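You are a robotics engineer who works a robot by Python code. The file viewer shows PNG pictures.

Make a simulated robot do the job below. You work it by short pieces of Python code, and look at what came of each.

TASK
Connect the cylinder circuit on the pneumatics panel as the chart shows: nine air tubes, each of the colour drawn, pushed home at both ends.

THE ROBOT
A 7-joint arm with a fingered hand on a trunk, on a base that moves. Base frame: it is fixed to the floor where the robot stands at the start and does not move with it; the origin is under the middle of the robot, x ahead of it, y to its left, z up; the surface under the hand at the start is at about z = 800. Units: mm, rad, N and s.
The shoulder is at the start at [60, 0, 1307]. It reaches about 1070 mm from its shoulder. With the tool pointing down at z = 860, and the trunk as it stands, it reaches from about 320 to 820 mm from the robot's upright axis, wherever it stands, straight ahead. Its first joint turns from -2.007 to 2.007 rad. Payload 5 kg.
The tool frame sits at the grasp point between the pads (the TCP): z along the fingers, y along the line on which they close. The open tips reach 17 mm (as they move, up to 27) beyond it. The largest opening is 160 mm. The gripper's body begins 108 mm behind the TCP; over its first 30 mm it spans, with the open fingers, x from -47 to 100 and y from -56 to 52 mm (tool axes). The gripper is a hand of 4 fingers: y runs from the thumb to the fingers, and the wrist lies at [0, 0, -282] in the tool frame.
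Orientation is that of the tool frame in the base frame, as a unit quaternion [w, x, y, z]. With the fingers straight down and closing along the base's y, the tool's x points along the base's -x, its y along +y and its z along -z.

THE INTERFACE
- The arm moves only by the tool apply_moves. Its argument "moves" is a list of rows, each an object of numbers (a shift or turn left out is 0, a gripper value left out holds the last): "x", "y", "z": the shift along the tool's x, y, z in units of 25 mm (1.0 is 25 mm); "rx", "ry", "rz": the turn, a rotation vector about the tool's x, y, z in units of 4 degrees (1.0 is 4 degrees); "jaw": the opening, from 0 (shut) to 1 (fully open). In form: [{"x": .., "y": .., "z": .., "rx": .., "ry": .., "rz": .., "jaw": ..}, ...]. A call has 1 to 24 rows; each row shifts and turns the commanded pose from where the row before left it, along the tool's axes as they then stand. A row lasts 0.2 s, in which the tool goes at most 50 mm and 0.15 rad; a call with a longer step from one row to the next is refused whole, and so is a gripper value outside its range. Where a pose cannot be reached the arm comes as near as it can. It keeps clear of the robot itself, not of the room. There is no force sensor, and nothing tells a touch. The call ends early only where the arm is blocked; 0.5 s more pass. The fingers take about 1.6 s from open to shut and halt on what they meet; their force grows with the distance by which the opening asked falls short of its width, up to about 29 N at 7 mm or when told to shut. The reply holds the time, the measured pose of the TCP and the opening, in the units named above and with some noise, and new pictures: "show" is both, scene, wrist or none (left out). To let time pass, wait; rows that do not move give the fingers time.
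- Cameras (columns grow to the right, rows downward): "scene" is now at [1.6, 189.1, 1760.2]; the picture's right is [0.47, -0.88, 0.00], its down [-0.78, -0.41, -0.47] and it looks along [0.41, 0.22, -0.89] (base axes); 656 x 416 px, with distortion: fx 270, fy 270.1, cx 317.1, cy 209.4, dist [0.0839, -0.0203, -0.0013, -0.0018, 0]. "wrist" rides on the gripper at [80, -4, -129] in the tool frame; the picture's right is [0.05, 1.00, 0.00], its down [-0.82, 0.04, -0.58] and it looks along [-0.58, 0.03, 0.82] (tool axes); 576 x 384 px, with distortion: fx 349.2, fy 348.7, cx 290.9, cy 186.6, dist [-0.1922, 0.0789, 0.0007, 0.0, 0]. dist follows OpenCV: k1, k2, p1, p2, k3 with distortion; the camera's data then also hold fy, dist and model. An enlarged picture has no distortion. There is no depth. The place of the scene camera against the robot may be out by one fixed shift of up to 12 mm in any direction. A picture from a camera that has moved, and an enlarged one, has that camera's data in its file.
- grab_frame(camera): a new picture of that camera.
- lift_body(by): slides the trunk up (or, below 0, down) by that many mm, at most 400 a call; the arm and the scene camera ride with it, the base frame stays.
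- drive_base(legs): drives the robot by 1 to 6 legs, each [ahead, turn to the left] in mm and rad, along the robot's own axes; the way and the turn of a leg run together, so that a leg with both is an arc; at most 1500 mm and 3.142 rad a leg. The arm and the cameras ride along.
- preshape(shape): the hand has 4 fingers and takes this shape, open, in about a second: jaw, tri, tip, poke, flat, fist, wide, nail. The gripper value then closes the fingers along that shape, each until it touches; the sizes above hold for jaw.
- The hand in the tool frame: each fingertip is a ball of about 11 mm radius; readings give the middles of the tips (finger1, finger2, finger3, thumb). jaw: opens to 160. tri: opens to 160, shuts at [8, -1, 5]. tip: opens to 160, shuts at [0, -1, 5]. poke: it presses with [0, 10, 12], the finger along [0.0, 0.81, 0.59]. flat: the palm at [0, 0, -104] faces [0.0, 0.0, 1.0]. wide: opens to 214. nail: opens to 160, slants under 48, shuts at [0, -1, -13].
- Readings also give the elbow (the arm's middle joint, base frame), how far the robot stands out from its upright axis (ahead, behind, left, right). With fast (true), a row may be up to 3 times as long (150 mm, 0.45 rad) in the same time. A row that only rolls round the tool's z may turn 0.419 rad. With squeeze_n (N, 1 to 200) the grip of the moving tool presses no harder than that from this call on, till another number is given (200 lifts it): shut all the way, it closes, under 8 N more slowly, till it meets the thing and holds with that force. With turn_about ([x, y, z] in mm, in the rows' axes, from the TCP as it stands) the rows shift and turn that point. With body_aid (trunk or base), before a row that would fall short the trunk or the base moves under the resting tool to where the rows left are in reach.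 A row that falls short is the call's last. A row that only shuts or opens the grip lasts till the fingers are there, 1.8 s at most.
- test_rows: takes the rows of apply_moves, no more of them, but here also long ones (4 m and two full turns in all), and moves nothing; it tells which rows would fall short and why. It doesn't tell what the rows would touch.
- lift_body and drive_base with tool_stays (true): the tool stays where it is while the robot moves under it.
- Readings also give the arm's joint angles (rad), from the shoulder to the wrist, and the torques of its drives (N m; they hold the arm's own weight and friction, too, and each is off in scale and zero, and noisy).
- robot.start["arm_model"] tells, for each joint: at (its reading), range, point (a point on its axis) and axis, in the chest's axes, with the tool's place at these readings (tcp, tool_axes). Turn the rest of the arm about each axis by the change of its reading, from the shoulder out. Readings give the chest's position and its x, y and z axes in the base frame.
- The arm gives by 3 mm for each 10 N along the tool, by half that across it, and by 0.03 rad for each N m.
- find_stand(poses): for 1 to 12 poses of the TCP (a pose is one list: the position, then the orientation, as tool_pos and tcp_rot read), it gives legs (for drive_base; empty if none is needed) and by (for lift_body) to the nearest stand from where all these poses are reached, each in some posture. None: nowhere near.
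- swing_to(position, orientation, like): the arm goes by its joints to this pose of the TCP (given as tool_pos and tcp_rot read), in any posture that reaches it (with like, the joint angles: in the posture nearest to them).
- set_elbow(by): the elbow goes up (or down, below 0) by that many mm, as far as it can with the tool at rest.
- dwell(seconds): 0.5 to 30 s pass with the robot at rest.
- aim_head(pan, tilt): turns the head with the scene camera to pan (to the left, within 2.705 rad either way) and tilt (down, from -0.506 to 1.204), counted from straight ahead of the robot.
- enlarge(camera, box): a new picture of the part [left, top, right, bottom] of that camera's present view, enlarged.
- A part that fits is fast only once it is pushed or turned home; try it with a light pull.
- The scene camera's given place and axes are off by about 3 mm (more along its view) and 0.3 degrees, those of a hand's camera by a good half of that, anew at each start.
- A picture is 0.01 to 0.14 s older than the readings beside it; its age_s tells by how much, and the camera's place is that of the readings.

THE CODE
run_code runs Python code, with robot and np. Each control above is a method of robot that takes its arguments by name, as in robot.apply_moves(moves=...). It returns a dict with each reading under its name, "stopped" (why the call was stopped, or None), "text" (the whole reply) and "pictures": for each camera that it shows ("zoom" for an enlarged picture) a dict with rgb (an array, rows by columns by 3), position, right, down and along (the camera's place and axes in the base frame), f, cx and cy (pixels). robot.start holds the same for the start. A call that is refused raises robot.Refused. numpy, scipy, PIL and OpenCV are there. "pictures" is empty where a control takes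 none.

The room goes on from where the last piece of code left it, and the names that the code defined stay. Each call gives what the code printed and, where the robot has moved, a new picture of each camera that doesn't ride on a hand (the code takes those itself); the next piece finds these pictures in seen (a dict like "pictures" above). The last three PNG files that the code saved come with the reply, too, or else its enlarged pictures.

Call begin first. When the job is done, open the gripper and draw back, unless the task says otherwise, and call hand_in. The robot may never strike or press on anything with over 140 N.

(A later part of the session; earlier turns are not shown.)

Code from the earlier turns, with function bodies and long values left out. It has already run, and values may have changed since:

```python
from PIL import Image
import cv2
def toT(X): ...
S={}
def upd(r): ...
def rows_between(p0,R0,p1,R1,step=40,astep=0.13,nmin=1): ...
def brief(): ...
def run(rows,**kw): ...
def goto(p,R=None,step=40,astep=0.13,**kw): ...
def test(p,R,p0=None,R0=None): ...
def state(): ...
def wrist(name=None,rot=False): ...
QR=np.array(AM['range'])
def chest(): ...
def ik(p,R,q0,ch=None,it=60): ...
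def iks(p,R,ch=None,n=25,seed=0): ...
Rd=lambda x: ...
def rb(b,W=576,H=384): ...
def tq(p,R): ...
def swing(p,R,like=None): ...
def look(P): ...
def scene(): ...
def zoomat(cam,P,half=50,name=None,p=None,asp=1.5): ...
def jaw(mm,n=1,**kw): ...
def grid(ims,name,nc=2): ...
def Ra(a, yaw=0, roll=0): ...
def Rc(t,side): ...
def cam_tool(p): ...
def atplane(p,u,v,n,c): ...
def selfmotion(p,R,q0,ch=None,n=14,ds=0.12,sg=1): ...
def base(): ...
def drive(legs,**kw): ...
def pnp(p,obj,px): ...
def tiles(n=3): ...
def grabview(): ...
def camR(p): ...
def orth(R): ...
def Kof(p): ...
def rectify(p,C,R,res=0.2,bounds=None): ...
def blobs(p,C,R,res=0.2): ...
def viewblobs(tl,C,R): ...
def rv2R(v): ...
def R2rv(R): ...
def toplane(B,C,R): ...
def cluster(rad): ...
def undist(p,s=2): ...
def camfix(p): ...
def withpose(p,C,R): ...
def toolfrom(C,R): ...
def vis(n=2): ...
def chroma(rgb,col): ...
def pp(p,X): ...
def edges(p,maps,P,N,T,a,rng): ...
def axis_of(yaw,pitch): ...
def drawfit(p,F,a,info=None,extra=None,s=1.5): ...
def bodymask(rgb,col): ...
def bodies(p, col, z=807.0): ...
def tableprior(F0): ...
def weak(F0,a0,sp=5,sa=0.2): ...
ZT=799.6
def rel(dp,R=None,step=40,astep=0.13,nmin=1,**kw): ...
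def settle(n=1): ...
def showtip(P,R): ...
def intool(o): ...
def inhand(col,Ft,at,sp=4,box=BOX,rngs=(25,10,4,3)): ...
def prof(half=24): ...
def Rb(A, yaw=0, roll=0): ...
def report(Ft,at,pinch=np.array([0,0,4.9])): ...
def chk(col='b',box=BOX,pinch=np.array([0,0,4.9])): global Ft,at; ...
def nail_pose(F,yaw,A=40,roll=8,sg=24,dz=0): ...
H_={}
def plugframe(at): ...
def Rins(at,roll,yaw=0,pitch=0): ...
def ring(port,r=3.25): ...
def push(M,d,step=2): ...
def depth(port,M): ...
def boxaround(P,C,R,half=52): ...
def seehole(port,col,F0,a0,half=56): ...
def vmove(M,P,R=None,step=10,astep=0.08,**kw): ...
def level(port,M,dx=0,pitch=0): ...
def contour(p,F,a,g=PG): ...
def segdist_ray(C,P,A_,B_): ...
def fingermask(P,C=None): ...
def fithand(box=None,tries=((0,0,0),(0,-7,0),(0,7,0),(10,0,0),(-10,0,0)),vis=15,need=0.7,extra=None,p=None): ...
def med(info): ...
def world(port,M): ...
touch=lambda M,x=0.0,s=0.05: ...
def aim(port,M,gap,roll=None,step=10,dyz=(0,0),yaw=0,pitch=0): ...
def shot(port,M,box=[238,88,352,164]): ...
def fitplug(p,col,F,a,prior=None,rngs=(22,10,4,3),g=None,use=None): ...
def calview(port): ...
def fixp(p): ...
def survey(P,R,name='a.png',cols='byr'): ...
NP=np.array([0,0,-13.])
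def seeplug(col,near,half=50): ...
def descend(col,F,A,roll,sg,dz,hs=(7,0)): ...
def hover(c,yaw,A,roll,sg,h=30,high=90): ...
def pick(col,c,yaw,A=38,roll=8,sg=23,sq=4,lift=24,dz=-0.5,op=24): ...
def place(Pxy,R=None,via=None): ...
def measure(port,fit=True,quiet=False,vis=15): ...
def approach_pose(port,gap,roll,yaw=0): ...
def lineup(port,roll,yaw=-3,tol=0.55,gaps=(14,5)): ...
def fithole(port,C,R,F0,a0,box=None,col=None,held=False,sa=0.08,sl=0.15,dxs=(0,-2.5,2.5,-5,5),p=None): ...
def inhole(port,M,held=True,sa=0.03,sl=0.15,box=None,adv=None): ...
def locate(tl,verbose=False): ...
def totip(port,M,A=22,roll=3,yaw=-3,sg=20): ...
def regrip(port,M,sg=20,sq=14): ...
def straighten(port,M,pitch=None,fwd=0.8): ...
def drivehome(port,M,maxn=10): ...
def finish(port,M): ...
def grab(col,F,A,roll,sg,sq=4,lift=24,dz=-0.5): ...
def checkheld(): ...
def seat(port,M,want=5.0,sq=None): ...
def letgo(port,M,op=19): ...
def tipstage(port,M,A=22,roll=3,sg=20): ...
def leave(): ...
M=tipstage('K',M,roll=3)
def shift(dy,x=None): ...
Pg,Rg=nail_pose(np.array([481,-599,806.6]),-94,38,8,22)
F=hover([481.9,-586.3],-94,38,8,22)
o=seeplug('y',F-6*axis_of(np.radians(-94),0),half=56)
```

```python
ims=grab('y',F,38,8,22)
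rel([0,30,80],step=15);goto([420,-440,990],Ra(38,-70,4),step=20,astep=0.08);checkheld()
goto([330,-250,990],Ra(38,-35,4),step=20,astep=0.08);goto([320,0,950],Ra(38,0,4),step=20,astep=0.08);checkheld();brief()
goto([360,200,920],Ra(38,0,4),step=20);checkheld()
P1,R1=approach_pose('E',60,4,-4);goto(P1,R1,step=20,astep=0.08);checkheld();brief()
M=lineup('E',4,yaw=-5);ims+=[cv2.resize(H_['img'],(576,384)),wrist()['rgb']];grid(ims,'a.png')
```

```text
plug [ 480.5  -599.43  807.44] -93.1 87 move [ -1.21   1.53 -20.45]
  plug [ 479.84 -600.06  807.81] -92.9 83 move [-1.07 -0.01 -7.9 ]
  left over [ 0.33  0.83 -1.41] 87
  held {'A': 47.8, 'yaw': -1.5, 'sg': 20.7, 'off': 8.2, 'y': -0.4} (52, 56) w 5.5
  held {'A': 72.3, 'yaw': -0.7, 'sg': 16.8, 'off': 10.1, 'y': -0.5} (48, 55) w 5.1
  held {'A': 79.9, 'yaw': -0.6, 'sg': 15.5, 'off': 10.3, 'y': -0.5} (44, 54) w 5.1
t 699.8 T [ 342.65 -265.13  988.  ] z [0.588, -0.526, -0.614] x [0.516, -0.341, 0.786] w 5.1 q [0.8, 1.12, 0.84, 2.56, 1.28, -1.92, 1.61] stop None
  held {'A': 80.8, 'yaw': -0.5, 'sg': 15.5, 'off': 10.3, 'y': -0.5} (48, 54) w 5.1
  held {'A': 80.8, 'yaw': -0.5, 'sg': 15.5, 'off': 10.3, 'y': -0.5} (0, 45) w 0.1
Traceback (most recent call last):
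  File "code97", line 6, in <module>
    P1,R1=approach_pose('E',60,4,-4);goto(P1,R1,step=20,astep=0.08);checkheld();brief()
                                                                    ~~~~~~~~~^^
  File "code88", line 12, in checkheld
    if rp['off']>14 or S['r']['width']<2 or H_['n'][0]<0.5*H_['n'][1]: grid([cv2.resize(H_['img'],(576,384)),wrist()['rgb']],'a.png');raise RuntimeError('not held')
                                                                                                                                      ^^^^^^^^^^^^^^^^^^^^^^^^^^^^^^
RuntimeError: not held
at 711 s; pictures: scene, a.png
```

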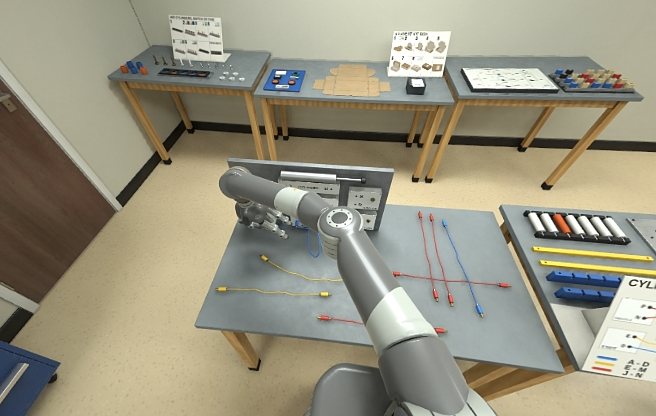

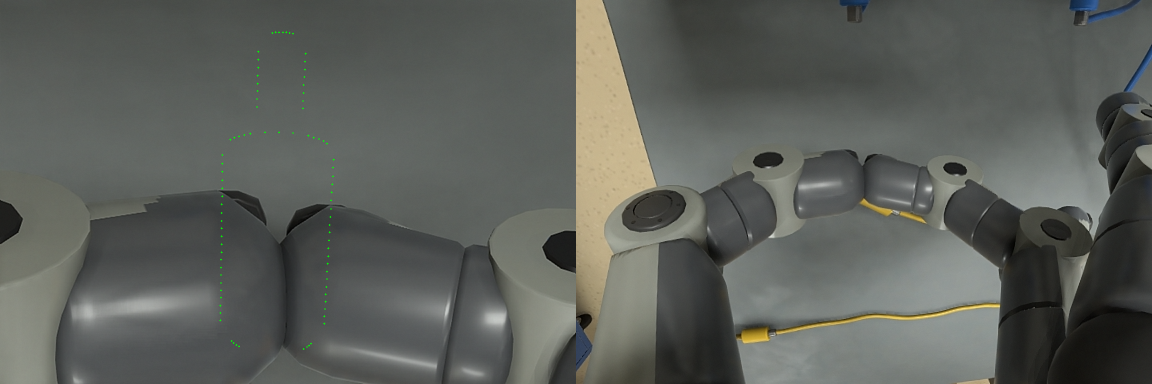

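```python
brief();print(S['r']['text'][-300:])
def goto(p,R=None,step=40,astep=0.13,**kw):
    R=S['R'] if R is None else R
    r=run(rows_between(S['p'],S['R'],p,R,step,astep),**kw)
    e=np.linalg.norm(S['p']-np.array(p));ea=np.linalg.norm(R2rv(S['R'].T@R))
    if e>9 or ea>0.06: brief();raise RuntimeError('fell short by %.1f mm %.2f rad'%(e,ea))
    return r
rel([-80,0,30]);jaw(160,1,squeeze_n=200)
o_=survey([450,100,1080],Ra(58,0))
```

```text
t 708.5 T [515.12 311.35 911.1 ] z [0.145, -0.081, -0.986] x [0.987, -0.063, 0.151] w 0.1 q [-0.33, 1.67, 1.45, 0.8, 1.94, -1.71, 0.16] stop None
967, -3.142]
trunk travel left (down, up): [-907.0, 83.0]
robot x, y, heading: [-12.1, -208.5, 0.728]
stands out: [737.0, 302.0, 561.0, 345.0]
chest position: [-8.2, -209.4, 1291.7]
chest axes: [[0.7481, 0.6636, 0.0], [-0.6636, 0.7481, -0.0002], [-0.0001, 0.0001, 1.0]]
head pan, tilt: [0.134, 0.841]
t 715.9 T [ 450.4    99.13 1080.3 ] z [0.528, 0.002, -0.85] x [0.85, 0.003, 0.528] w 160.3 q [0.46, 1.31, 1.47, 2.08, 1.68, -1.66, 0.61] stop None
b [644.67 144.06] 95
b [617.68 347.09] -176
b [613.73 199.06] 179
b [611.65 134.72] -169
y [440.55 299.93] 58
y [386.94 -68.7 ] -73
y [313.56  41.43] -85
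r [229.17  33.53] 91
at 716 s; pictures: scene, a.png
```

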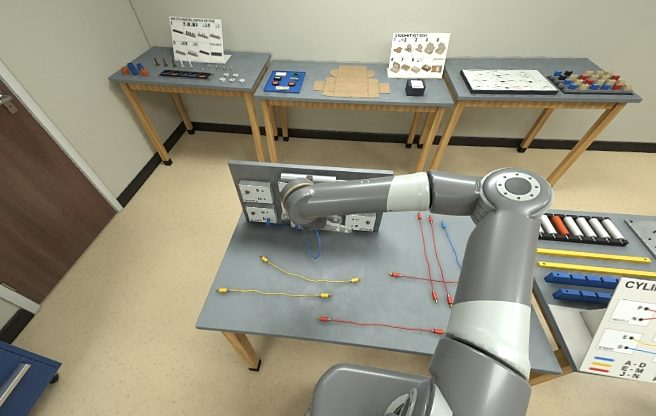

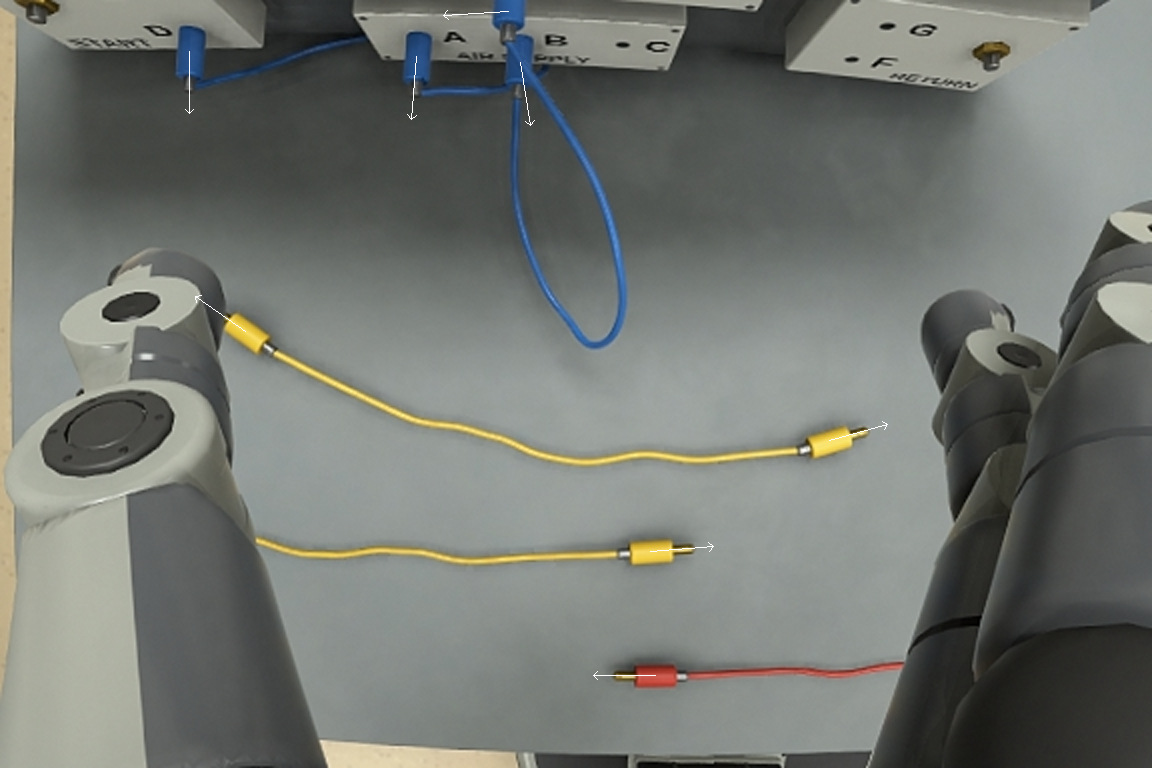

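```python
state();brief();print(base())
p=look([480,50,880]);Image.fromarray(cv2.resize(p['rgb'],None,fx=2,fy=2,interpolation=cv2.INTER_CUBIC)).save('b.png')
w=wrist();Image.fromarray(cv2.resize(w['rgb'],None,fx=2,fy=2,interpolation=cv2.INTER_CUBIC)).save('a.png')
```

```text
t 716.4 T [ 450.46   99.34 1080.2 ] z [0.528, 0.002, -0.85] x [0.85, 0.003, 0.528] w 160.3 q [0.46, 1.31, 1.47, 2.08, 1.68, -1.66, 0.61] stop None
[-151.12 -144.16   -0.02]
at 717 s; pictures: scene, b.png, a.png
```

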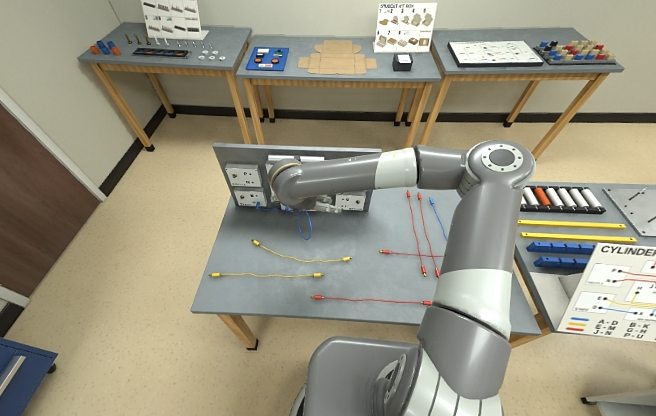

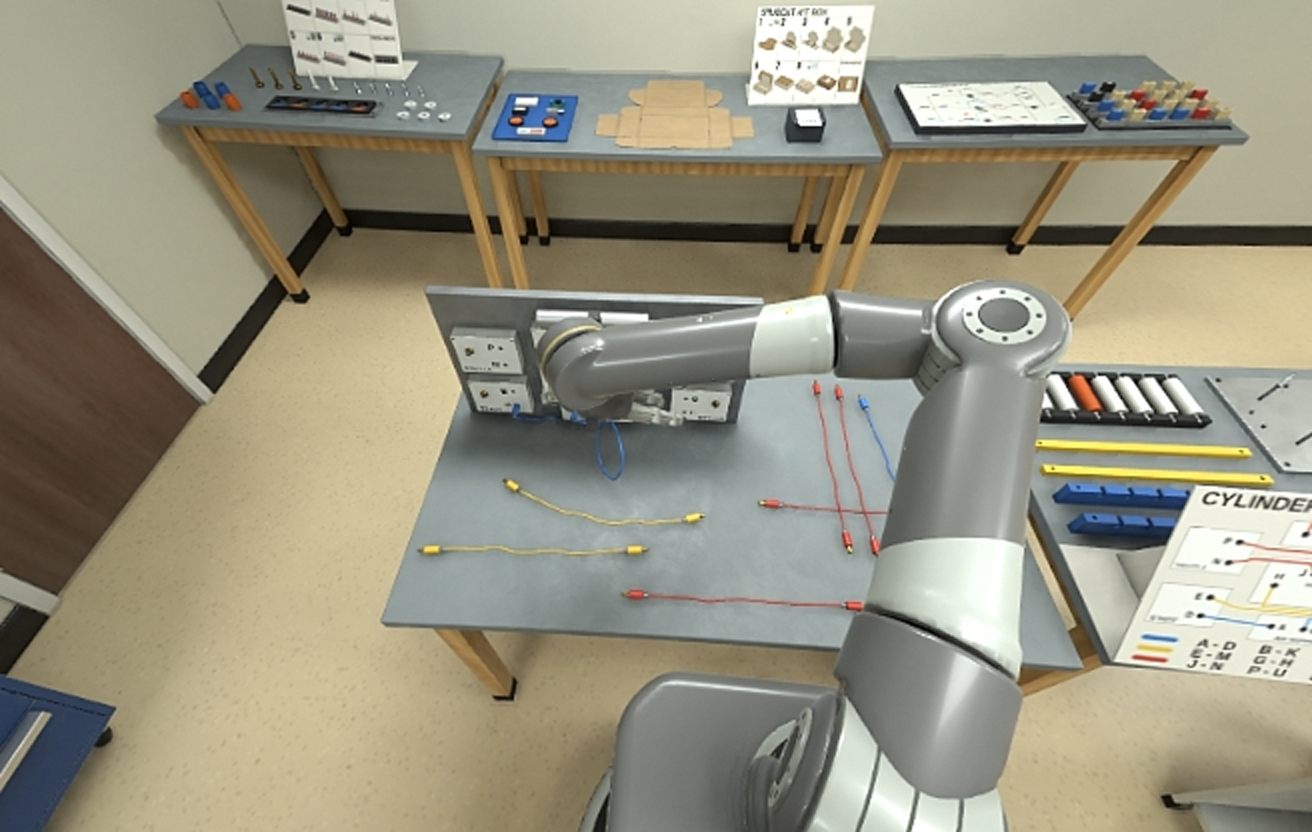

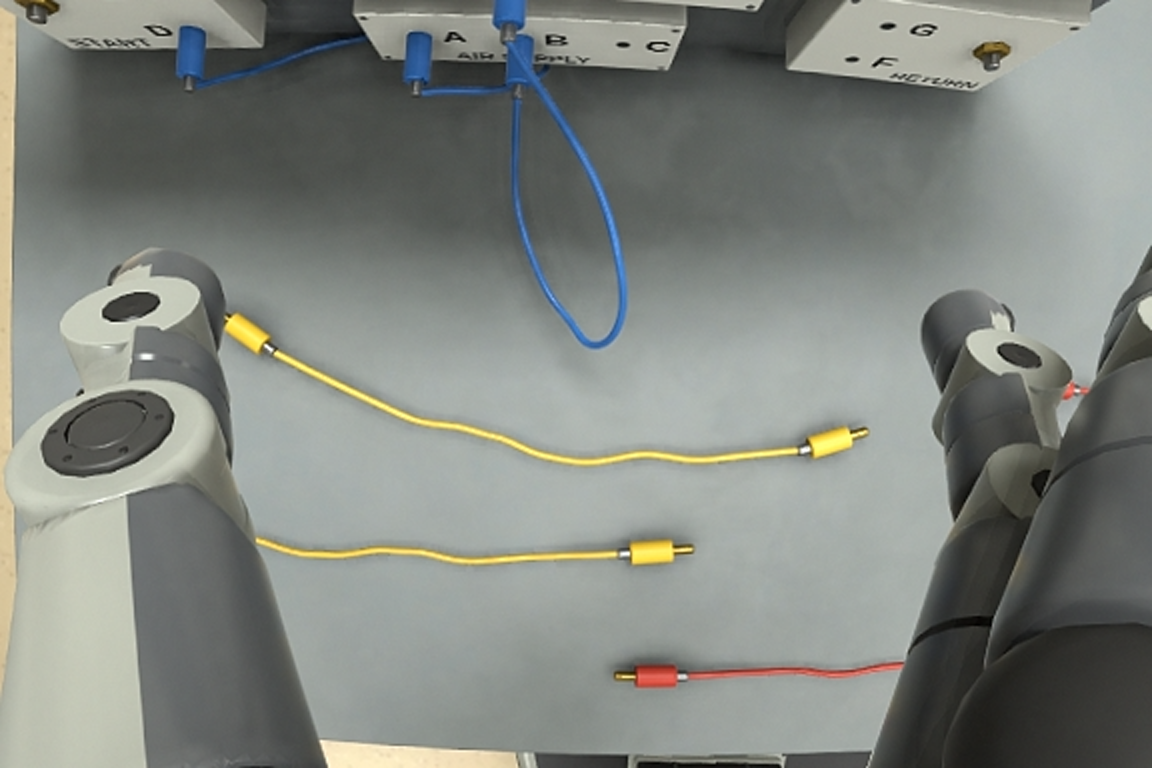

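```python
goto([400,60,1080]);shift(150,x=-183)
upd(robot.lift_body(by=float(1368-chest()[0][2]-0))) if False else None
print(chest()[0]);print({k:v for k,v in S['r'].items() if k not in('pictures','text')})
```

```text
base [-148.28 -150.64] 1.578 None
base [-151.91    2.13] 1.58 None
base [-146.92    3.22] -0.004 None
base [-188.4     5.69] -0.002 None
[-186.65    2.14 1299.9 ]
{'stopped': None, 'time': 730.2, 'tool_pos': [109.1, 406.0, 1078.6], 'tcp_rot': [-0.105, 0.889, 0.365, 0.254], 'width': 160.3, 'shape': 'nail', 'fingertips': [[30.1, 123.0, -13.0], [-0.1, 89.9, 6.8], [-30.5, 124.4, -15.1], [-0.7, -93.1, 3.6]], 'joint angles': [0.572, 1.272, 1.487, 2.276, 1.688, -1.667, 0.698], 'joint torques': [-0.05, -18.3, 12.86, -2.75, -0.9, -0.64, 0.05], 'elbow': [263.1, 20.1, 1409.4], 'trunk travel left (down, up)': [-908.0, 82.0], 'robot x, y, heading': [-141.6, -124.4, 0.749], 'stands out': [582.0, 302.0, 345.0, 345.0], 'chest position': [-137.9, -125.8, 1299.9], 'chest axes': [[0.7304, 0.6831, 0.0002], [-0.6831, 0.7304, -0.0001], [-0.0002, -0.0001, 1.0]], 'head pan, tilt': [0.084, 0.904]}
at 730 s; pictures: scene
```

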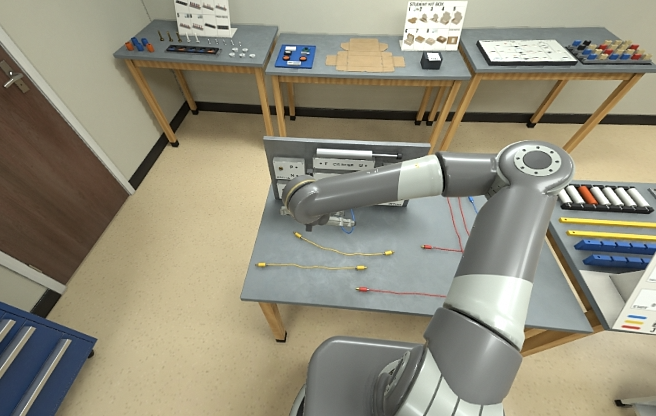

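```python
upd(robot.lift_body(by=62.0));jaw(24,1,squeeze_n=200)
F=hover([440.5,300],58,36,8,21);brief()
ims=grab('y',F,36,8,21)
run([dict(jaw=0),dict(x=0)],squeeze_n=8);checkheld()
run([dict(jaw=0),dict(x=0)],squeeze_n=11);checkheld();ims.append(cv2.resize(H_['img'],(576,384)));ims.append(wrist()['rgb'])
grid(ims,'a.png')
```

```text
t 739.1 T [444.1  300.63 834.2 ] z [0.501, 0.643, -0.579] x [0.213, 0.557, 0.802] w 23.8 q [0.62, 1.87, 0.92, 1.7, -0.09, -0.4, -0.11] stop None
  plug [447.08 306.03 807.35] 57.7 88 move [ -0.37  -3.5  -20.55]
  plug [446.67 305.83 808.06] 57.8 84 move [ 0.06 -1.27 -6.85]
  left over [ 0.25 -0.16 -1.83] 88
  held {'A': 37.1, 'yaw': -1.8, 'sg': 20.7, 'off': 6.4, 'y': -0.3} (52, 53) w 5.0
  held {'A': 37.5, 'yaw': -1.7, 'sg': 20.6, 'off': 6.4, 'y': -0.3} (52, 53) w 5.1
  held {'A': 37.5, 'yaw': -1.7, 'sg': 20.6, 'off': 6.4, 'y': -0.3} (52, 53) w 5.1
at 746 s; pictures: scene, a.png
```

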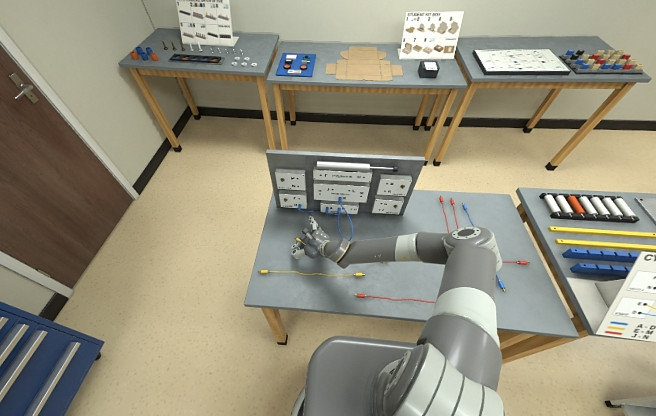

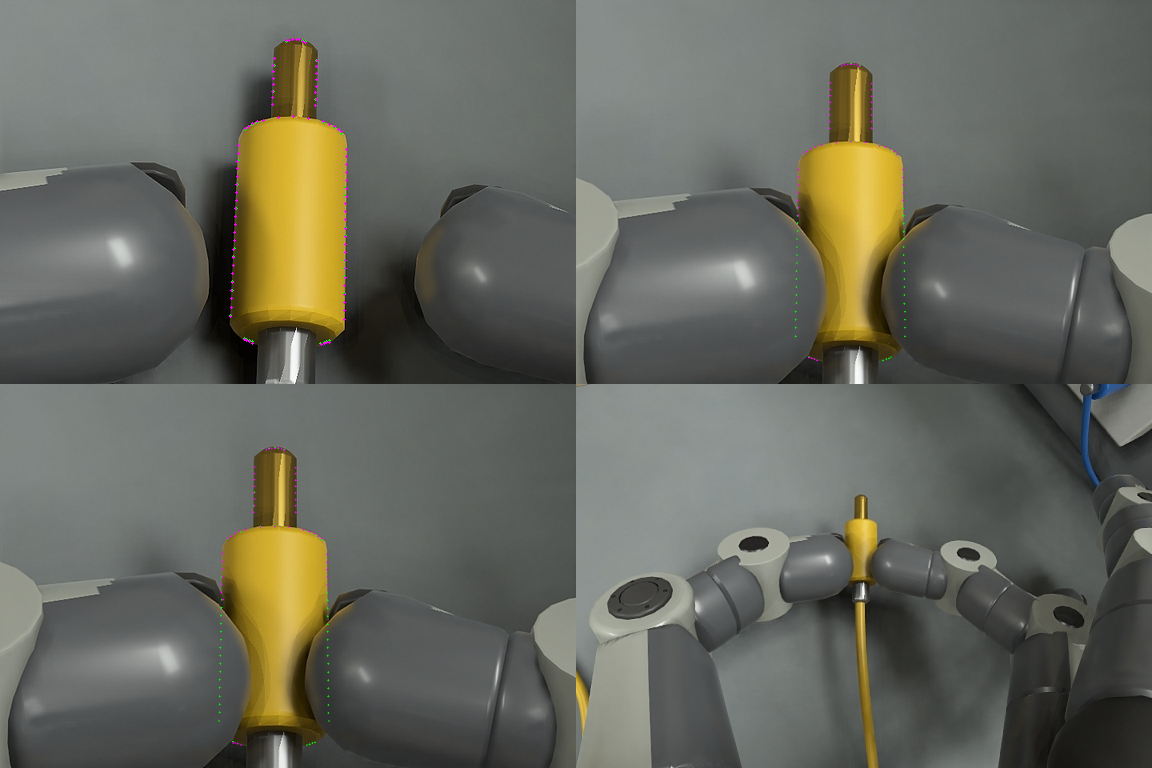

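```python
goto([450,305,850],Ra(38,0,4),step=15,astep=0.08);checkheld()
for z in (890,925,960,990,1020,1050):
    goto([450,305,z],step=15);settle();print(z,end='');checkheld()
    if report(H_['F'],H_['a'],NP)['A']>50: break
brief()
grid([cv2.resize(H_['img'],(576,384)),wrist()['rgb']],'a.png')
```

```text
held {'A': 38.7, 'yaw': -2.4, 'sg': 20.9, 'off': 6.9, 'y': -0.2} (52, 53) w 4.3
890  held {'A': 39.5, 'yaw': -2.4, 'sg': 20.9, 'off': 7.1, 'y': -0.2} (52, 54) w 4.1
925  held {'A': 40.0, 'yaw': -2.4, 'sg': 20.8, 'off': 7.1, 'y': -0.2} (51, 54) w 4.1
960  held {'A': 40.7, 'yaw': -2.4, 'sg': 20.7, 'off': 7.2, 'y': -0.3} (51, 54) w 4.1
990  held {'A': 64.3, 'yaw': -0.8, 'sg': 17.3, 'off': 9.8, 'y': -0.6} (48, 54) w 4.1
t 754.8 T [449.58 303.86 989.6 ] z [0.789, -0.042, -0.613] x [0.615, 0.06, 0.787] w 4.1 q [0.3, 1.83, 1.26, 1.92, 0.96, -1.95, 0.8] stop None
at 756 s; pictures: scene, a.png
```

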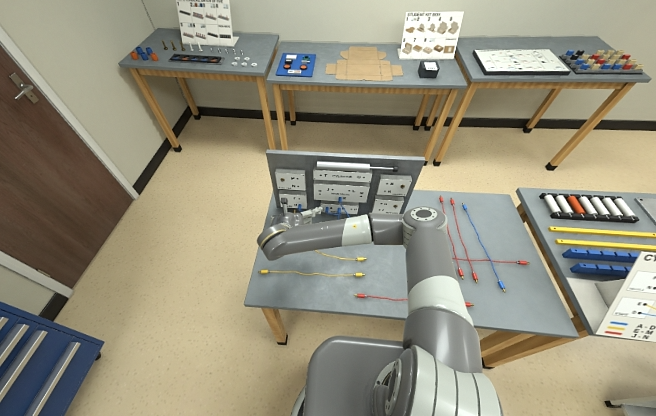

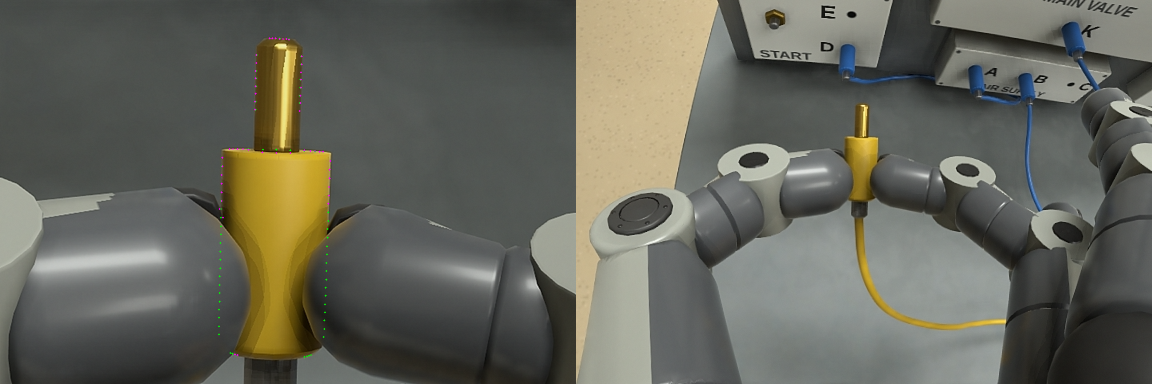

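```python
def laydown(xy,yaw,roll=None,op=26):
    # set the held plug level on the table with its middle at xy
    fithand();A=report(H_['F'],H_['a'],NP)['A'];roll=(8 if A<50 else 6 if A<70 else 2) if roll is None else roll
    R=Rins(H_['a'],roll,yaw);c=H_['F']-13*H_['a']
    P=np.array([xy[0],xy[1],ZT+7])-R@c
    goto(P+[0,0,28],R,step=15,astep=0.08);fithand();c=H_['F']-13*H_['a'];R=Rins(H_['a'],roll,yaw);P=np.array([xy[0],xy[1],ZT+7])-R@c
    low=min((R@np.array([x_,y_,-0.7]))[2] for x_ in(-5,5) for y_ in(-12,12));P[2]=max(P[2]-1,ZT-low-1.5)
    goto(P,R,step=8);settle();jaw(op,2,squeeze_n=200);rel([0,0,30],step=10)
laydown([420,290],25);brief()
out=survey([400,200,1010],Ra(58,0))
```

```text
t 764.4 T [421.67 290.37 835.4 ] z [0.441, 0.102, -0.892] x [0.791, 0.426, 0.44] w 25.8 q [0.36, 1.83, 1.13, 1.73, 1.08, -1.3, 0.03] stop None
t 766.2 T [ 401.09  197.69 1011.  ] z [0.525, 0.0, -0.851] x [0.851, 0.002, 0.525] w 26.1 q [0.61, 1.59, 1.3, 2.16, 1.35, -1.66, 0.62] stop None
y [420.28 293.46] 33
y [313.24  42.73] -108
r [229.91  30.13] 88
at 766 s; pictures: scene, a.png
```

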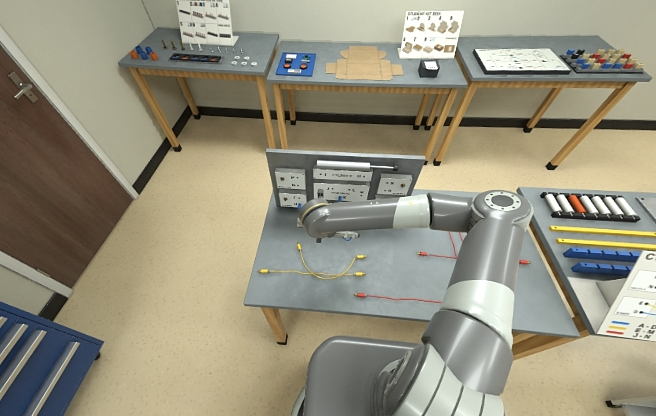

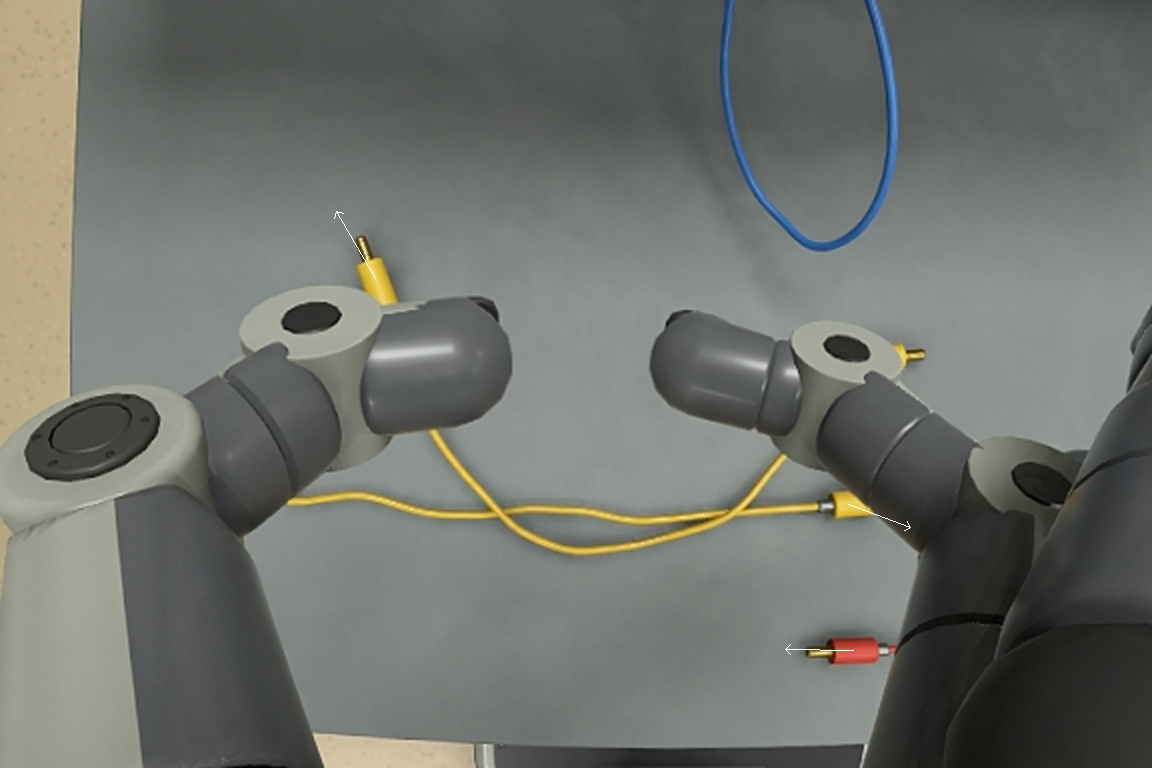

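```python
jaw(24,1,squeeze_n=200)
F=hover([420,293],25,35,8,23)
ims=grab('y',F,35,8,23)
run([dict(jaw=0),dict(x=0)],squeeze_n=8);run([dict(jaw=0),dict(x=0)],squeeze_n=12)
goto([410,230,900],Ra(36,0,4),step=15,astep=0.08);checkheld()
for y,z in ((190,940),(160,975),(140,1000),(125,1025),(110,1050),(100,1070)):
    goto([400,y,z],step=12);settle();print(z,end='');checkheld()
    if report(H_['F'],H_['a'],NP)['A']>48: break
brief()
grid([cv2.resize(H_['img'],(576,384)),wrist()['rgb']],'a.png')
```

```text
plug [429.72 297.92 807.38] 22.9 79 move [ -1.55  -1.68 -22.34]
  plug [429.46 297.69 807.73] 22.8 78 move [ 1.31  1.09 -6.74]
  left over [-0.82 -0.4  -2.43] 78
  held {'A': 40.9, 'yaw': -1.7, 'sg': 21.0, 'off': 7.5, 'y': -0.7} (53, 54) w 5.7
  held {'A': 44.5, 'yaw': -0.9, 'sg': 21.4, 'off': 9.5, 'y': -0.7} (48, 51) w 4.2
940  held {'A': 44.9, 'yaw': -1.0, 'sg': 21.5, 'off': 9.8, 'y': -0.7} (48, 51) w 4.2
975  held {'A': 45.7, 'yaw': -1.0, 'sg': 21.3, 'off': 9.7, 'y': -0.7} (47, 51) w 4.2
1000  held {'A': 46.9, 'yaw': -1.1, 'sg': 21.1, 'off': 9.8, 'y': -0.7} (47, 51) w 4.2
1025  held {'A': 47.1, 'yaw': -1.1, 'sg': 20.9, 'off': 9.5, 'y': -0.7} (47, 51) w 4.2
1050  held {'A': 48.6, 'yaw': -1.1, 'sg': 20.5, 'off': 9.1, 'y': -0.7} (49, 51) w 4.2
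t 787.0 T [ 399.52  109.55 1050.1 ] z [0.812, -0.042, -0.582] x [0.583, 0.055, 0.81] w 4.2 q [0.82, 1.61, 1.12, 2.41, 0.84, -1.84, 0.78] stop None
at 788 s; pictures: scene, a.png
```

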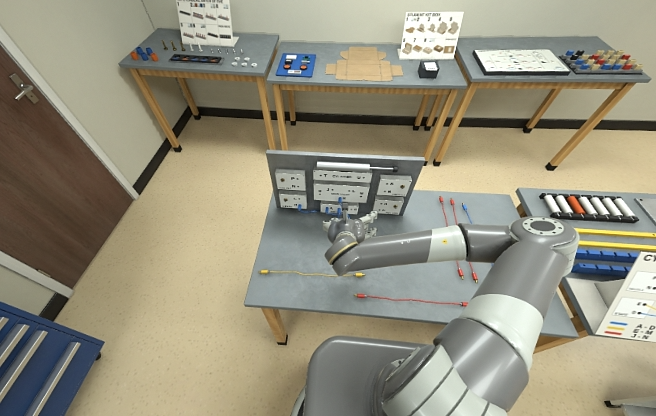

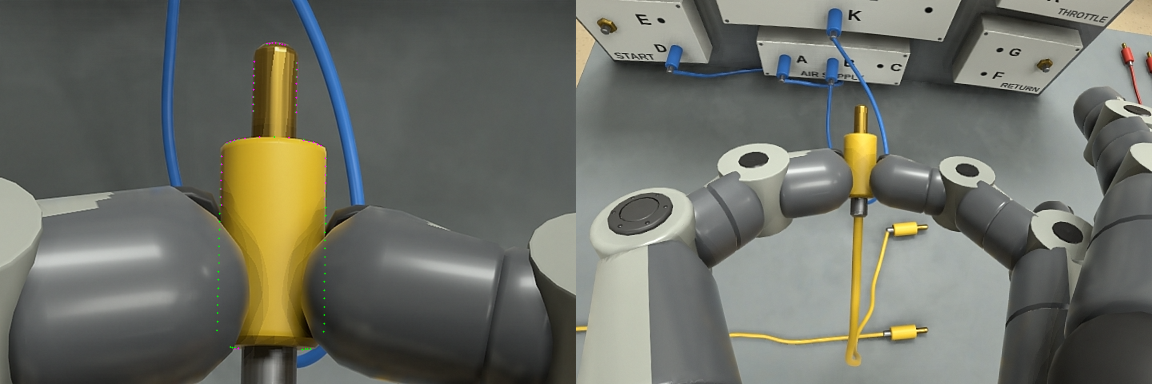

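```python
goto([410,170,960],Ra(46,0,4),step=15,astep=0.08);goto([450,290,900],step=15);checkheld()
P1,R1=approach_pose('E',60,4,-3);goto(P1,R1,step=15,astep=0.08);checkheld()
M=lineup('E',4,yaw=-4);grid([cv2.resize(H_['img'],(576,384)),wrist()['rgb']],'a.png')
```

```text
held {'A': 50.0, 'yaw': -1.3, 'sg': 20.4, 'off': 9.5, 'y': -0.7} (49, 51) w 4.2
  held {'A': 51.8, 'yaw': -1.4, 'sg': 20.1, 'off': 9.4, 'y': -0.7} (49, 51) w 4.2
  t795.3 tip-port [-63.15   1.16   5.19] yaw/pitch [-2.8  1.6] marks 13 0.39 | hand [51.7, -1.4, 20.1, 9.4, -0.7] (49, 51) w 4.2 tq4 3.03
  t796.7 tip-port [-14.88  -1.66   0.74] yaw/pitch [-3.9  1.1] marks 13 0.12 | hand [52.7, -1.3, 19.9, 9.1, -0.8] (48, 50) w 4.2 tq4 2.19
  t800.2 tip-port [-4.39 -0.41 -0.76] yaw/pitch [-4.5 -0.1] marks 14 0.08 | hand [52.6, -1.2, 19.9, 9.0, -0.8] (48, 50) w 4.2 tq4 1.9
  t803.2 tip-port [-3.27 -0.23 -0.19] yaw/pitch [-4.4 -0.1] marks 13 0.07 | hand [52.5, -1.2, 19.9, 9.1, -0.8] (48, 50) w 4.2 tq4 1.18
  f1 [590.53 212.48 935.81]
at 805 s; pictures: scene, a.png
```

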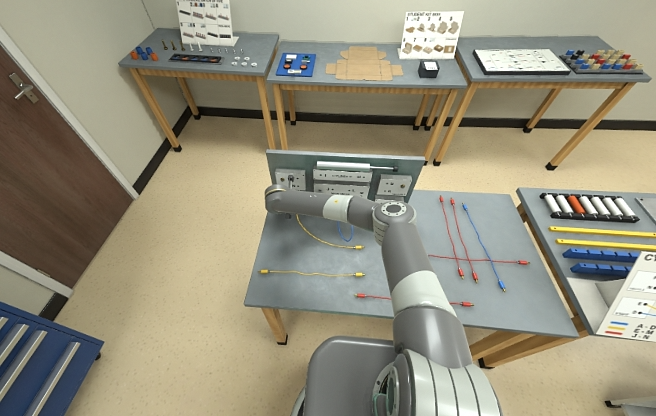

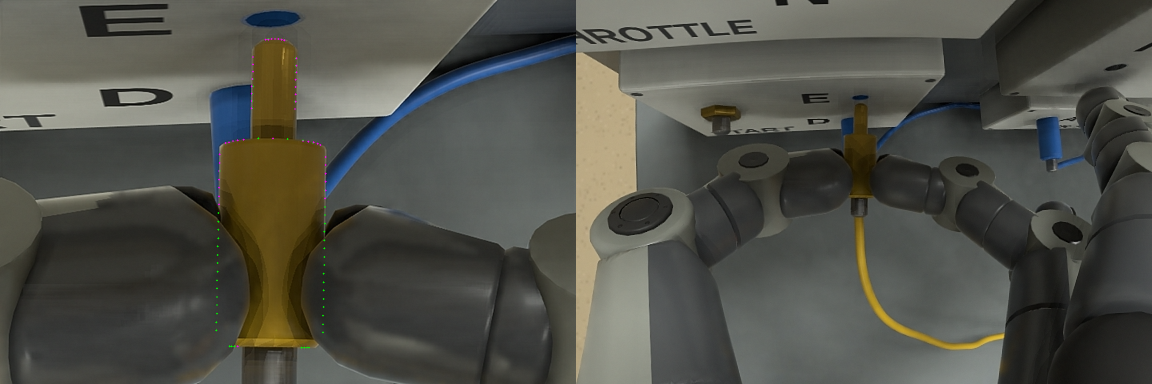

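```python
aim('E',M,3,roll=4,yaw=-7);M=measure('E')
M=lineup('E',4,yaw=-7)
M,ims=seat('E',M,want=2.9)
grid(ims+[wrist()['rgb']],'a.png')
```

```text
t805.9 tip-port [-3.15  0.75 -0.18] yaw/pitch [-6.6  0. ] marks 15 0.06 | hand [52.6, -1.2, 19.8, 9.0, -0.8] (48, 50) w 4.2 tq4 1.58
  t805.9 tip-port [-3.11  0.74 -0.27] yaw/pitch [-6.6  0. ] marks 15 0.07 | hand [52.7, -1.2, 19.8, 9.1, -0.8] (48, 50) w 4.2 tq4 1.58
  t811.0 tip-port [-1.92 -0.02  0.72] yaw/pitch [-6.6  0.3] marks 15 0.06 | hand [52.9, -1.3, 19.8, 9.0, -0.8] (48, 50) w 4.2 tq4 1.39
  t811.5 tip-port [-2.73 -0.04 -0.78] yaw/pitch [-6.6 -0.1] marks 14 0.08 | hand [52.6, -1.3, 19.9, 9.1, -0.8] (48, 50) w 4.2 tq4 1.75
  t812.0 tip-port [-2.68  0.13 -0.01] yaw/pitch [-6.6  0. ] marks 15 0.06 | hand [52.7, -1.2, 19.9, 9.1, -0.8] (48, 50) w 4.2 tq4 1.48
  f1 [587.44 213.25 935.93]
  t812.8 depth 2.0 hand moved [ 4.71 -0.26  0.16] off [0.13 0.03] yaw/pitch [-6.6 -0.1] marks 14 | [52.7, -1.2, 19.8, 9.2, -0.9] 32 11 w 4.2 tq4 1.27
  t815.6 depth 2.8 hand moved [ 1.57 -0.01  0.34] off [0.11 0.07] yaw/pitch [-6.2  0.1] marks 11 | [52.8, -1.6, 19.1, 9.6, -0.5] 31 11 w 4.2 tq4 0.53
  t816.2 depth 3.4 hand moved [ 0.66  0.1  -0.27] off [0.16 0.06] yaw/pitch [-6.5  0.3] marks 13 | [53.0, -1.4, 18.9, 9.5, -0.5] 33 11 w 4.3 tq4 -0.89
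at 816 s; pictures: scene, a.png
```

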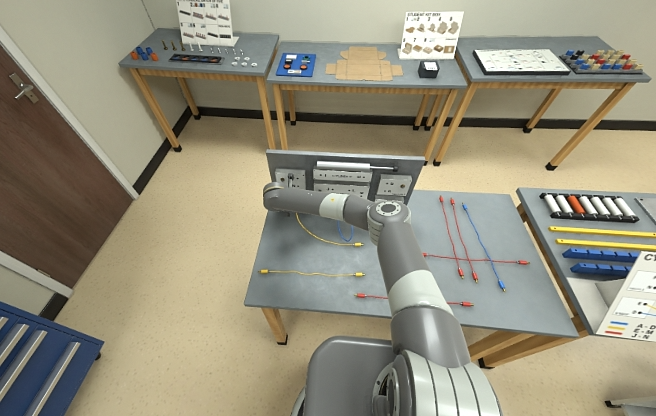

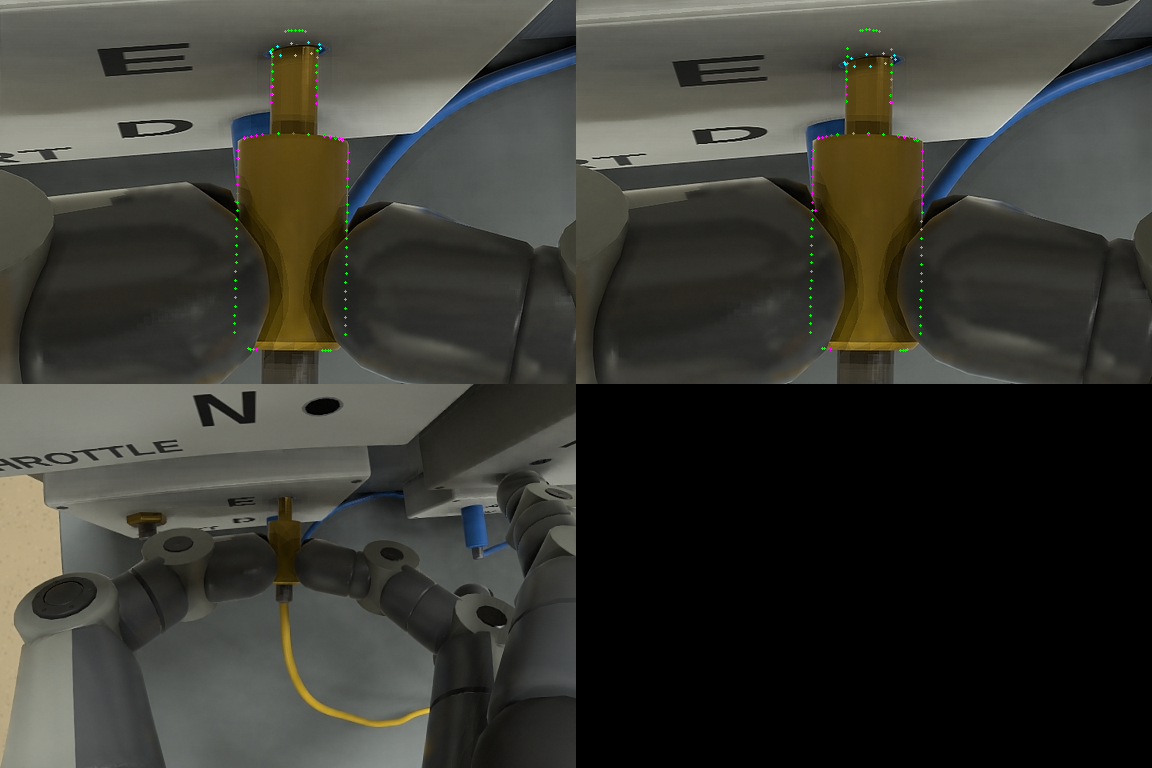

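```python
M=letgo('E',M)
M=tipstage('E',M,roll=3)
```

```text
t818.4 depth 3.4 hand moved [ 2.4  -0.82 -1.15] off [0.16 0.15] yaw/pitch [-3.6  4.8] marks 13 | [57.7, -4.0, 15.8, 10.3, 0.2] 69 11 w 18.8 tq4 1.6
  t826.2 depth 3.1 hand moved [-3.9  -0.66  3.52] off [0.09 1.01] yaw/pitch [-3.6  6.6] marks 15 | [28.5, 1.3, 29.0, 30.4, -2.3] 71 13 w 25.9 tq4 1.64
  t827.6 depth 3.2 hand moved [ 12.18  -0.17 -28.33] off [0.08 1.02] yaw/pitch [-3.6  7. ] marks 10 | [29.0, 0.7, 20.3, 1.2, -0.3] 70 12 w 25.9 tq4 1.56
  t828.5 depth 3.2 hand moved [ 0.32  0.21 -1.8 ] off [0.08 1.07] yaw/pitch [-3.5  7. ] marks 9 | [29.0, 1.2, 20.2, 0.7, 0.1] 71 13 w 25.9 tq4 1.36
  t830.9 depth 3.8 hand moved [ 0.37 -0.14 -0.03] off [-0.02  0.61] yaw/pitch [-0.4  9.5] marks 9 | [31.7, -1.9, 20.3, 1.1, 1.6] 38 13 w 9.6 tq4 1.64
  t832.2 depth 4.3 hand moved [0.25 0.31 0.51] off [-0.05  0.25] yaw/pitch [-0.5  0.3] marks 12 | [29.9, -1.4, 20.4, 1.3, 1.7] 31 11 w 9.5 tq4 1.33
  t832.9 depth 5.2 hand moved [ 1.21  0.75 -0.44] off [0.11 0.13] yaw/pitch [-1.6  0.8] marks 11 | [30.5, -0.3, 20.2, 1.2, 1.7] 28 11 w 9.7 tq4 -0.17
  t833.4 depth 7.8 hand moved [ 2.61 -0.2  -0.32] off [0.14 0.12] yaw/pitch [-1.2  1.4] marks 11 | [31.1, -0.6, 20.2, 1.1, 1.7] 28 13 w 9.7 tq4 -0.22
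  t833.8 depth 8.9 hand moved [ 1.56  0.12 -0.25] off [0.19 0.1 ] yaw/pitch [-1.4  2. ] marks 11 | [31.7, -0.4, 19.8, 1.1, 1.8] 28 13 w 9.9 tq4 -1.35
  t834.3 depth 9.5 hand moved [ 0.92  0.37 -0.19] off [0.18 0.11] yaw/pitch [-1.5  2.5] marks 10 | [32.2, -0.3, 19.4, 1.1, 2.1] 27 13 w 10.6 tq4 -3.22
  t834.7 depth 10.4 hand moved [ 1.25  0.09 -0.06] off [0.19 0.11] yaw/pitch [-1.2  2.8] marks 11 | [32.7, -0.4, 19.0, 1.1, 2.3] 27 13 w 10.9 tq4 -4.7
  t835.4 depth 13.3 hand moved [ 3.19  0.04 -0.15] off [0.16 0.11] yaw/pitch [-0.9  3.2] marks 6 | [33.0, -1.1, 18.8, 1.0, 2.6] 27 13 w 11.3 tq4 -4.58
  t835.8 depth 14.3 hand moved [ 0.95  0.08 -0.02] off [0.18 0.1 ] yaw/pitch [-0.9  3.7] marks 6 | [33.3, -1.5, 18.8, 1.1, 2.7] 28 13 w 11.3 tq4 -5.38
  t836.8 depth 14.4 hand moved [-1.1  -1.13  0.53] off [-0.03  0.13] yaw/pitch [0.7 3.9] marks 6 | [33.5, -2.7, 19.9, 1.7, 2.2] 28 13 w 10.7 tq4 1.23
  t840.4 depth 14.0 hand moved [-12.57  -0.16  21.42] off [0.   0.28] yaw/pitch [-0.4  2.4] marks 18 | [31.8, -1.6, 31.3, 22.9, 0.3] 65 13 w 20.5 tq4 1.13
E HOME ['D', 'A', 'B', 'K', 'E']
at 840 s; pictures: scene, a.png
```

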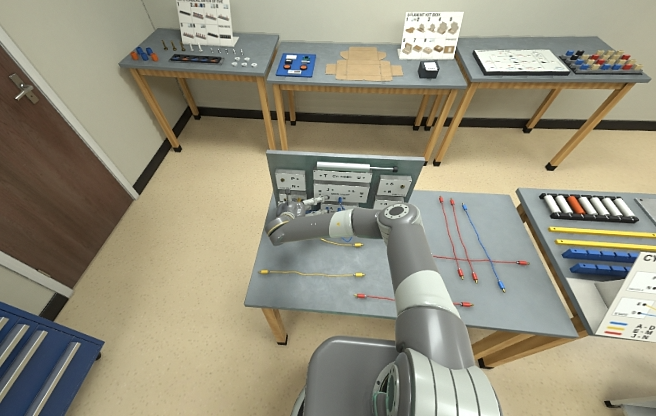

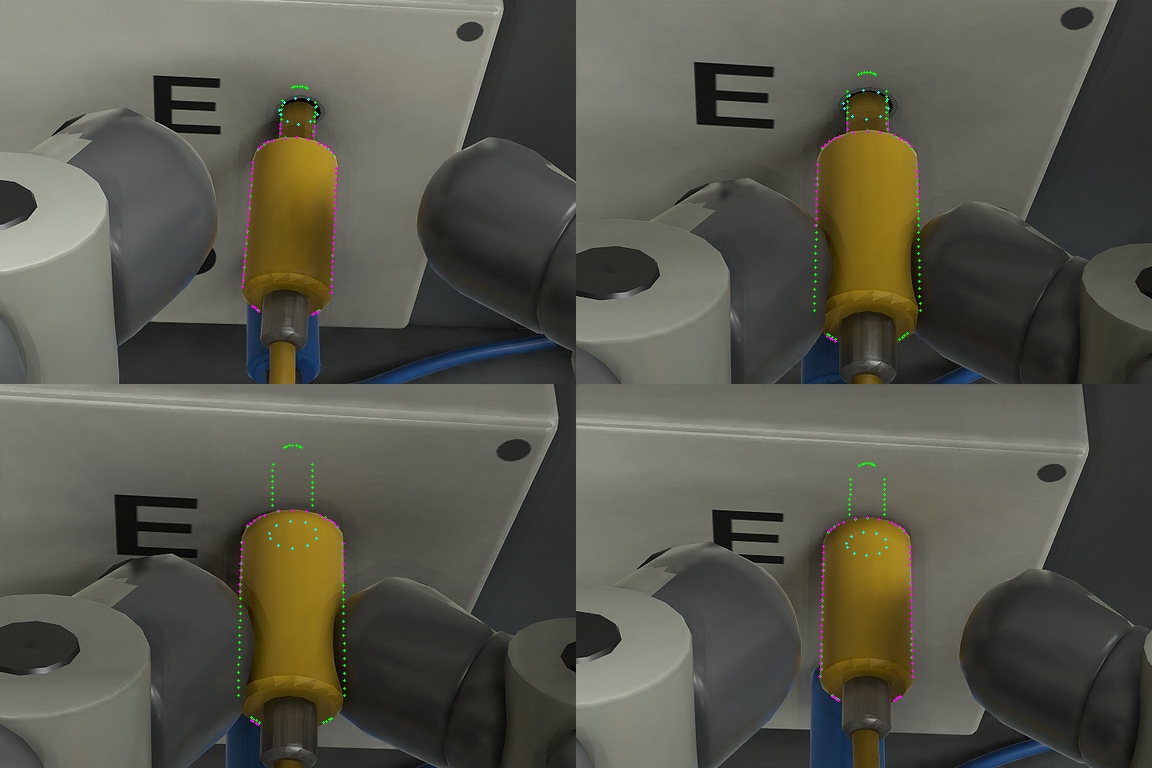

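```python
leave();goto([430,250,1010],Ra(45,0))
out=survey([400,60,1060],Ra(58,0),'a.png');print(QR)
shift(-260,x=-175)
out=survey([430,-390,1080],Ra(62,0),'b.png')
```

```text
t 845.6 T [ 398.79   60.99 1060.9 ] z [0.532, -0.001, -0.847] x [0.847, -0.007, 0.532] w 160.1 q [1.01, 1.57, 1.4, 2.32, 1.36, -1.58, 0.33] stop None
y [453.49  42.55] -82
y [315.42  39.7 ] -85
r [ 428.94 -229.22] 90
r [231.27  31.76] 91
[[-1.95  1.95]
 [-0.31  2.71]
 [-2.57  2.57]
 [ 0.03  2.57]
 [-2.86  2.86]
 [-2.86  2.86]
 [-3.    3.  ]]
base [-184.74    0.08] 1.604 None
base [-177.64 -257.71] 1.598 None
base [-175.95 -261.33] -0.026 None
base [-178.69 -261.92] -0.024 None
t 858.9 T [ 430.29 -387.7  1080.4 ] z [0.471, -0.001, -0.882] x [0.882, -0.002, 0.471] w 160.1 q [1.36, 1.59, 1.47, 2.17, 1.51, -1.37, -0.3] stop None
b [ 445.87 -778.89] 58
b [ 321.43 -495.14] -173
y [ 512.71 -774.37] -175
r [ 427.74 -224.72] 90
r [ 426.59 -604.19] 94
r [ 358.62 -358.55] -177
r [ 347.49 -407.53] -178
r [ 233.84 -345.25] -88
at 859 s; pictures: scene, a.png, b.png
```

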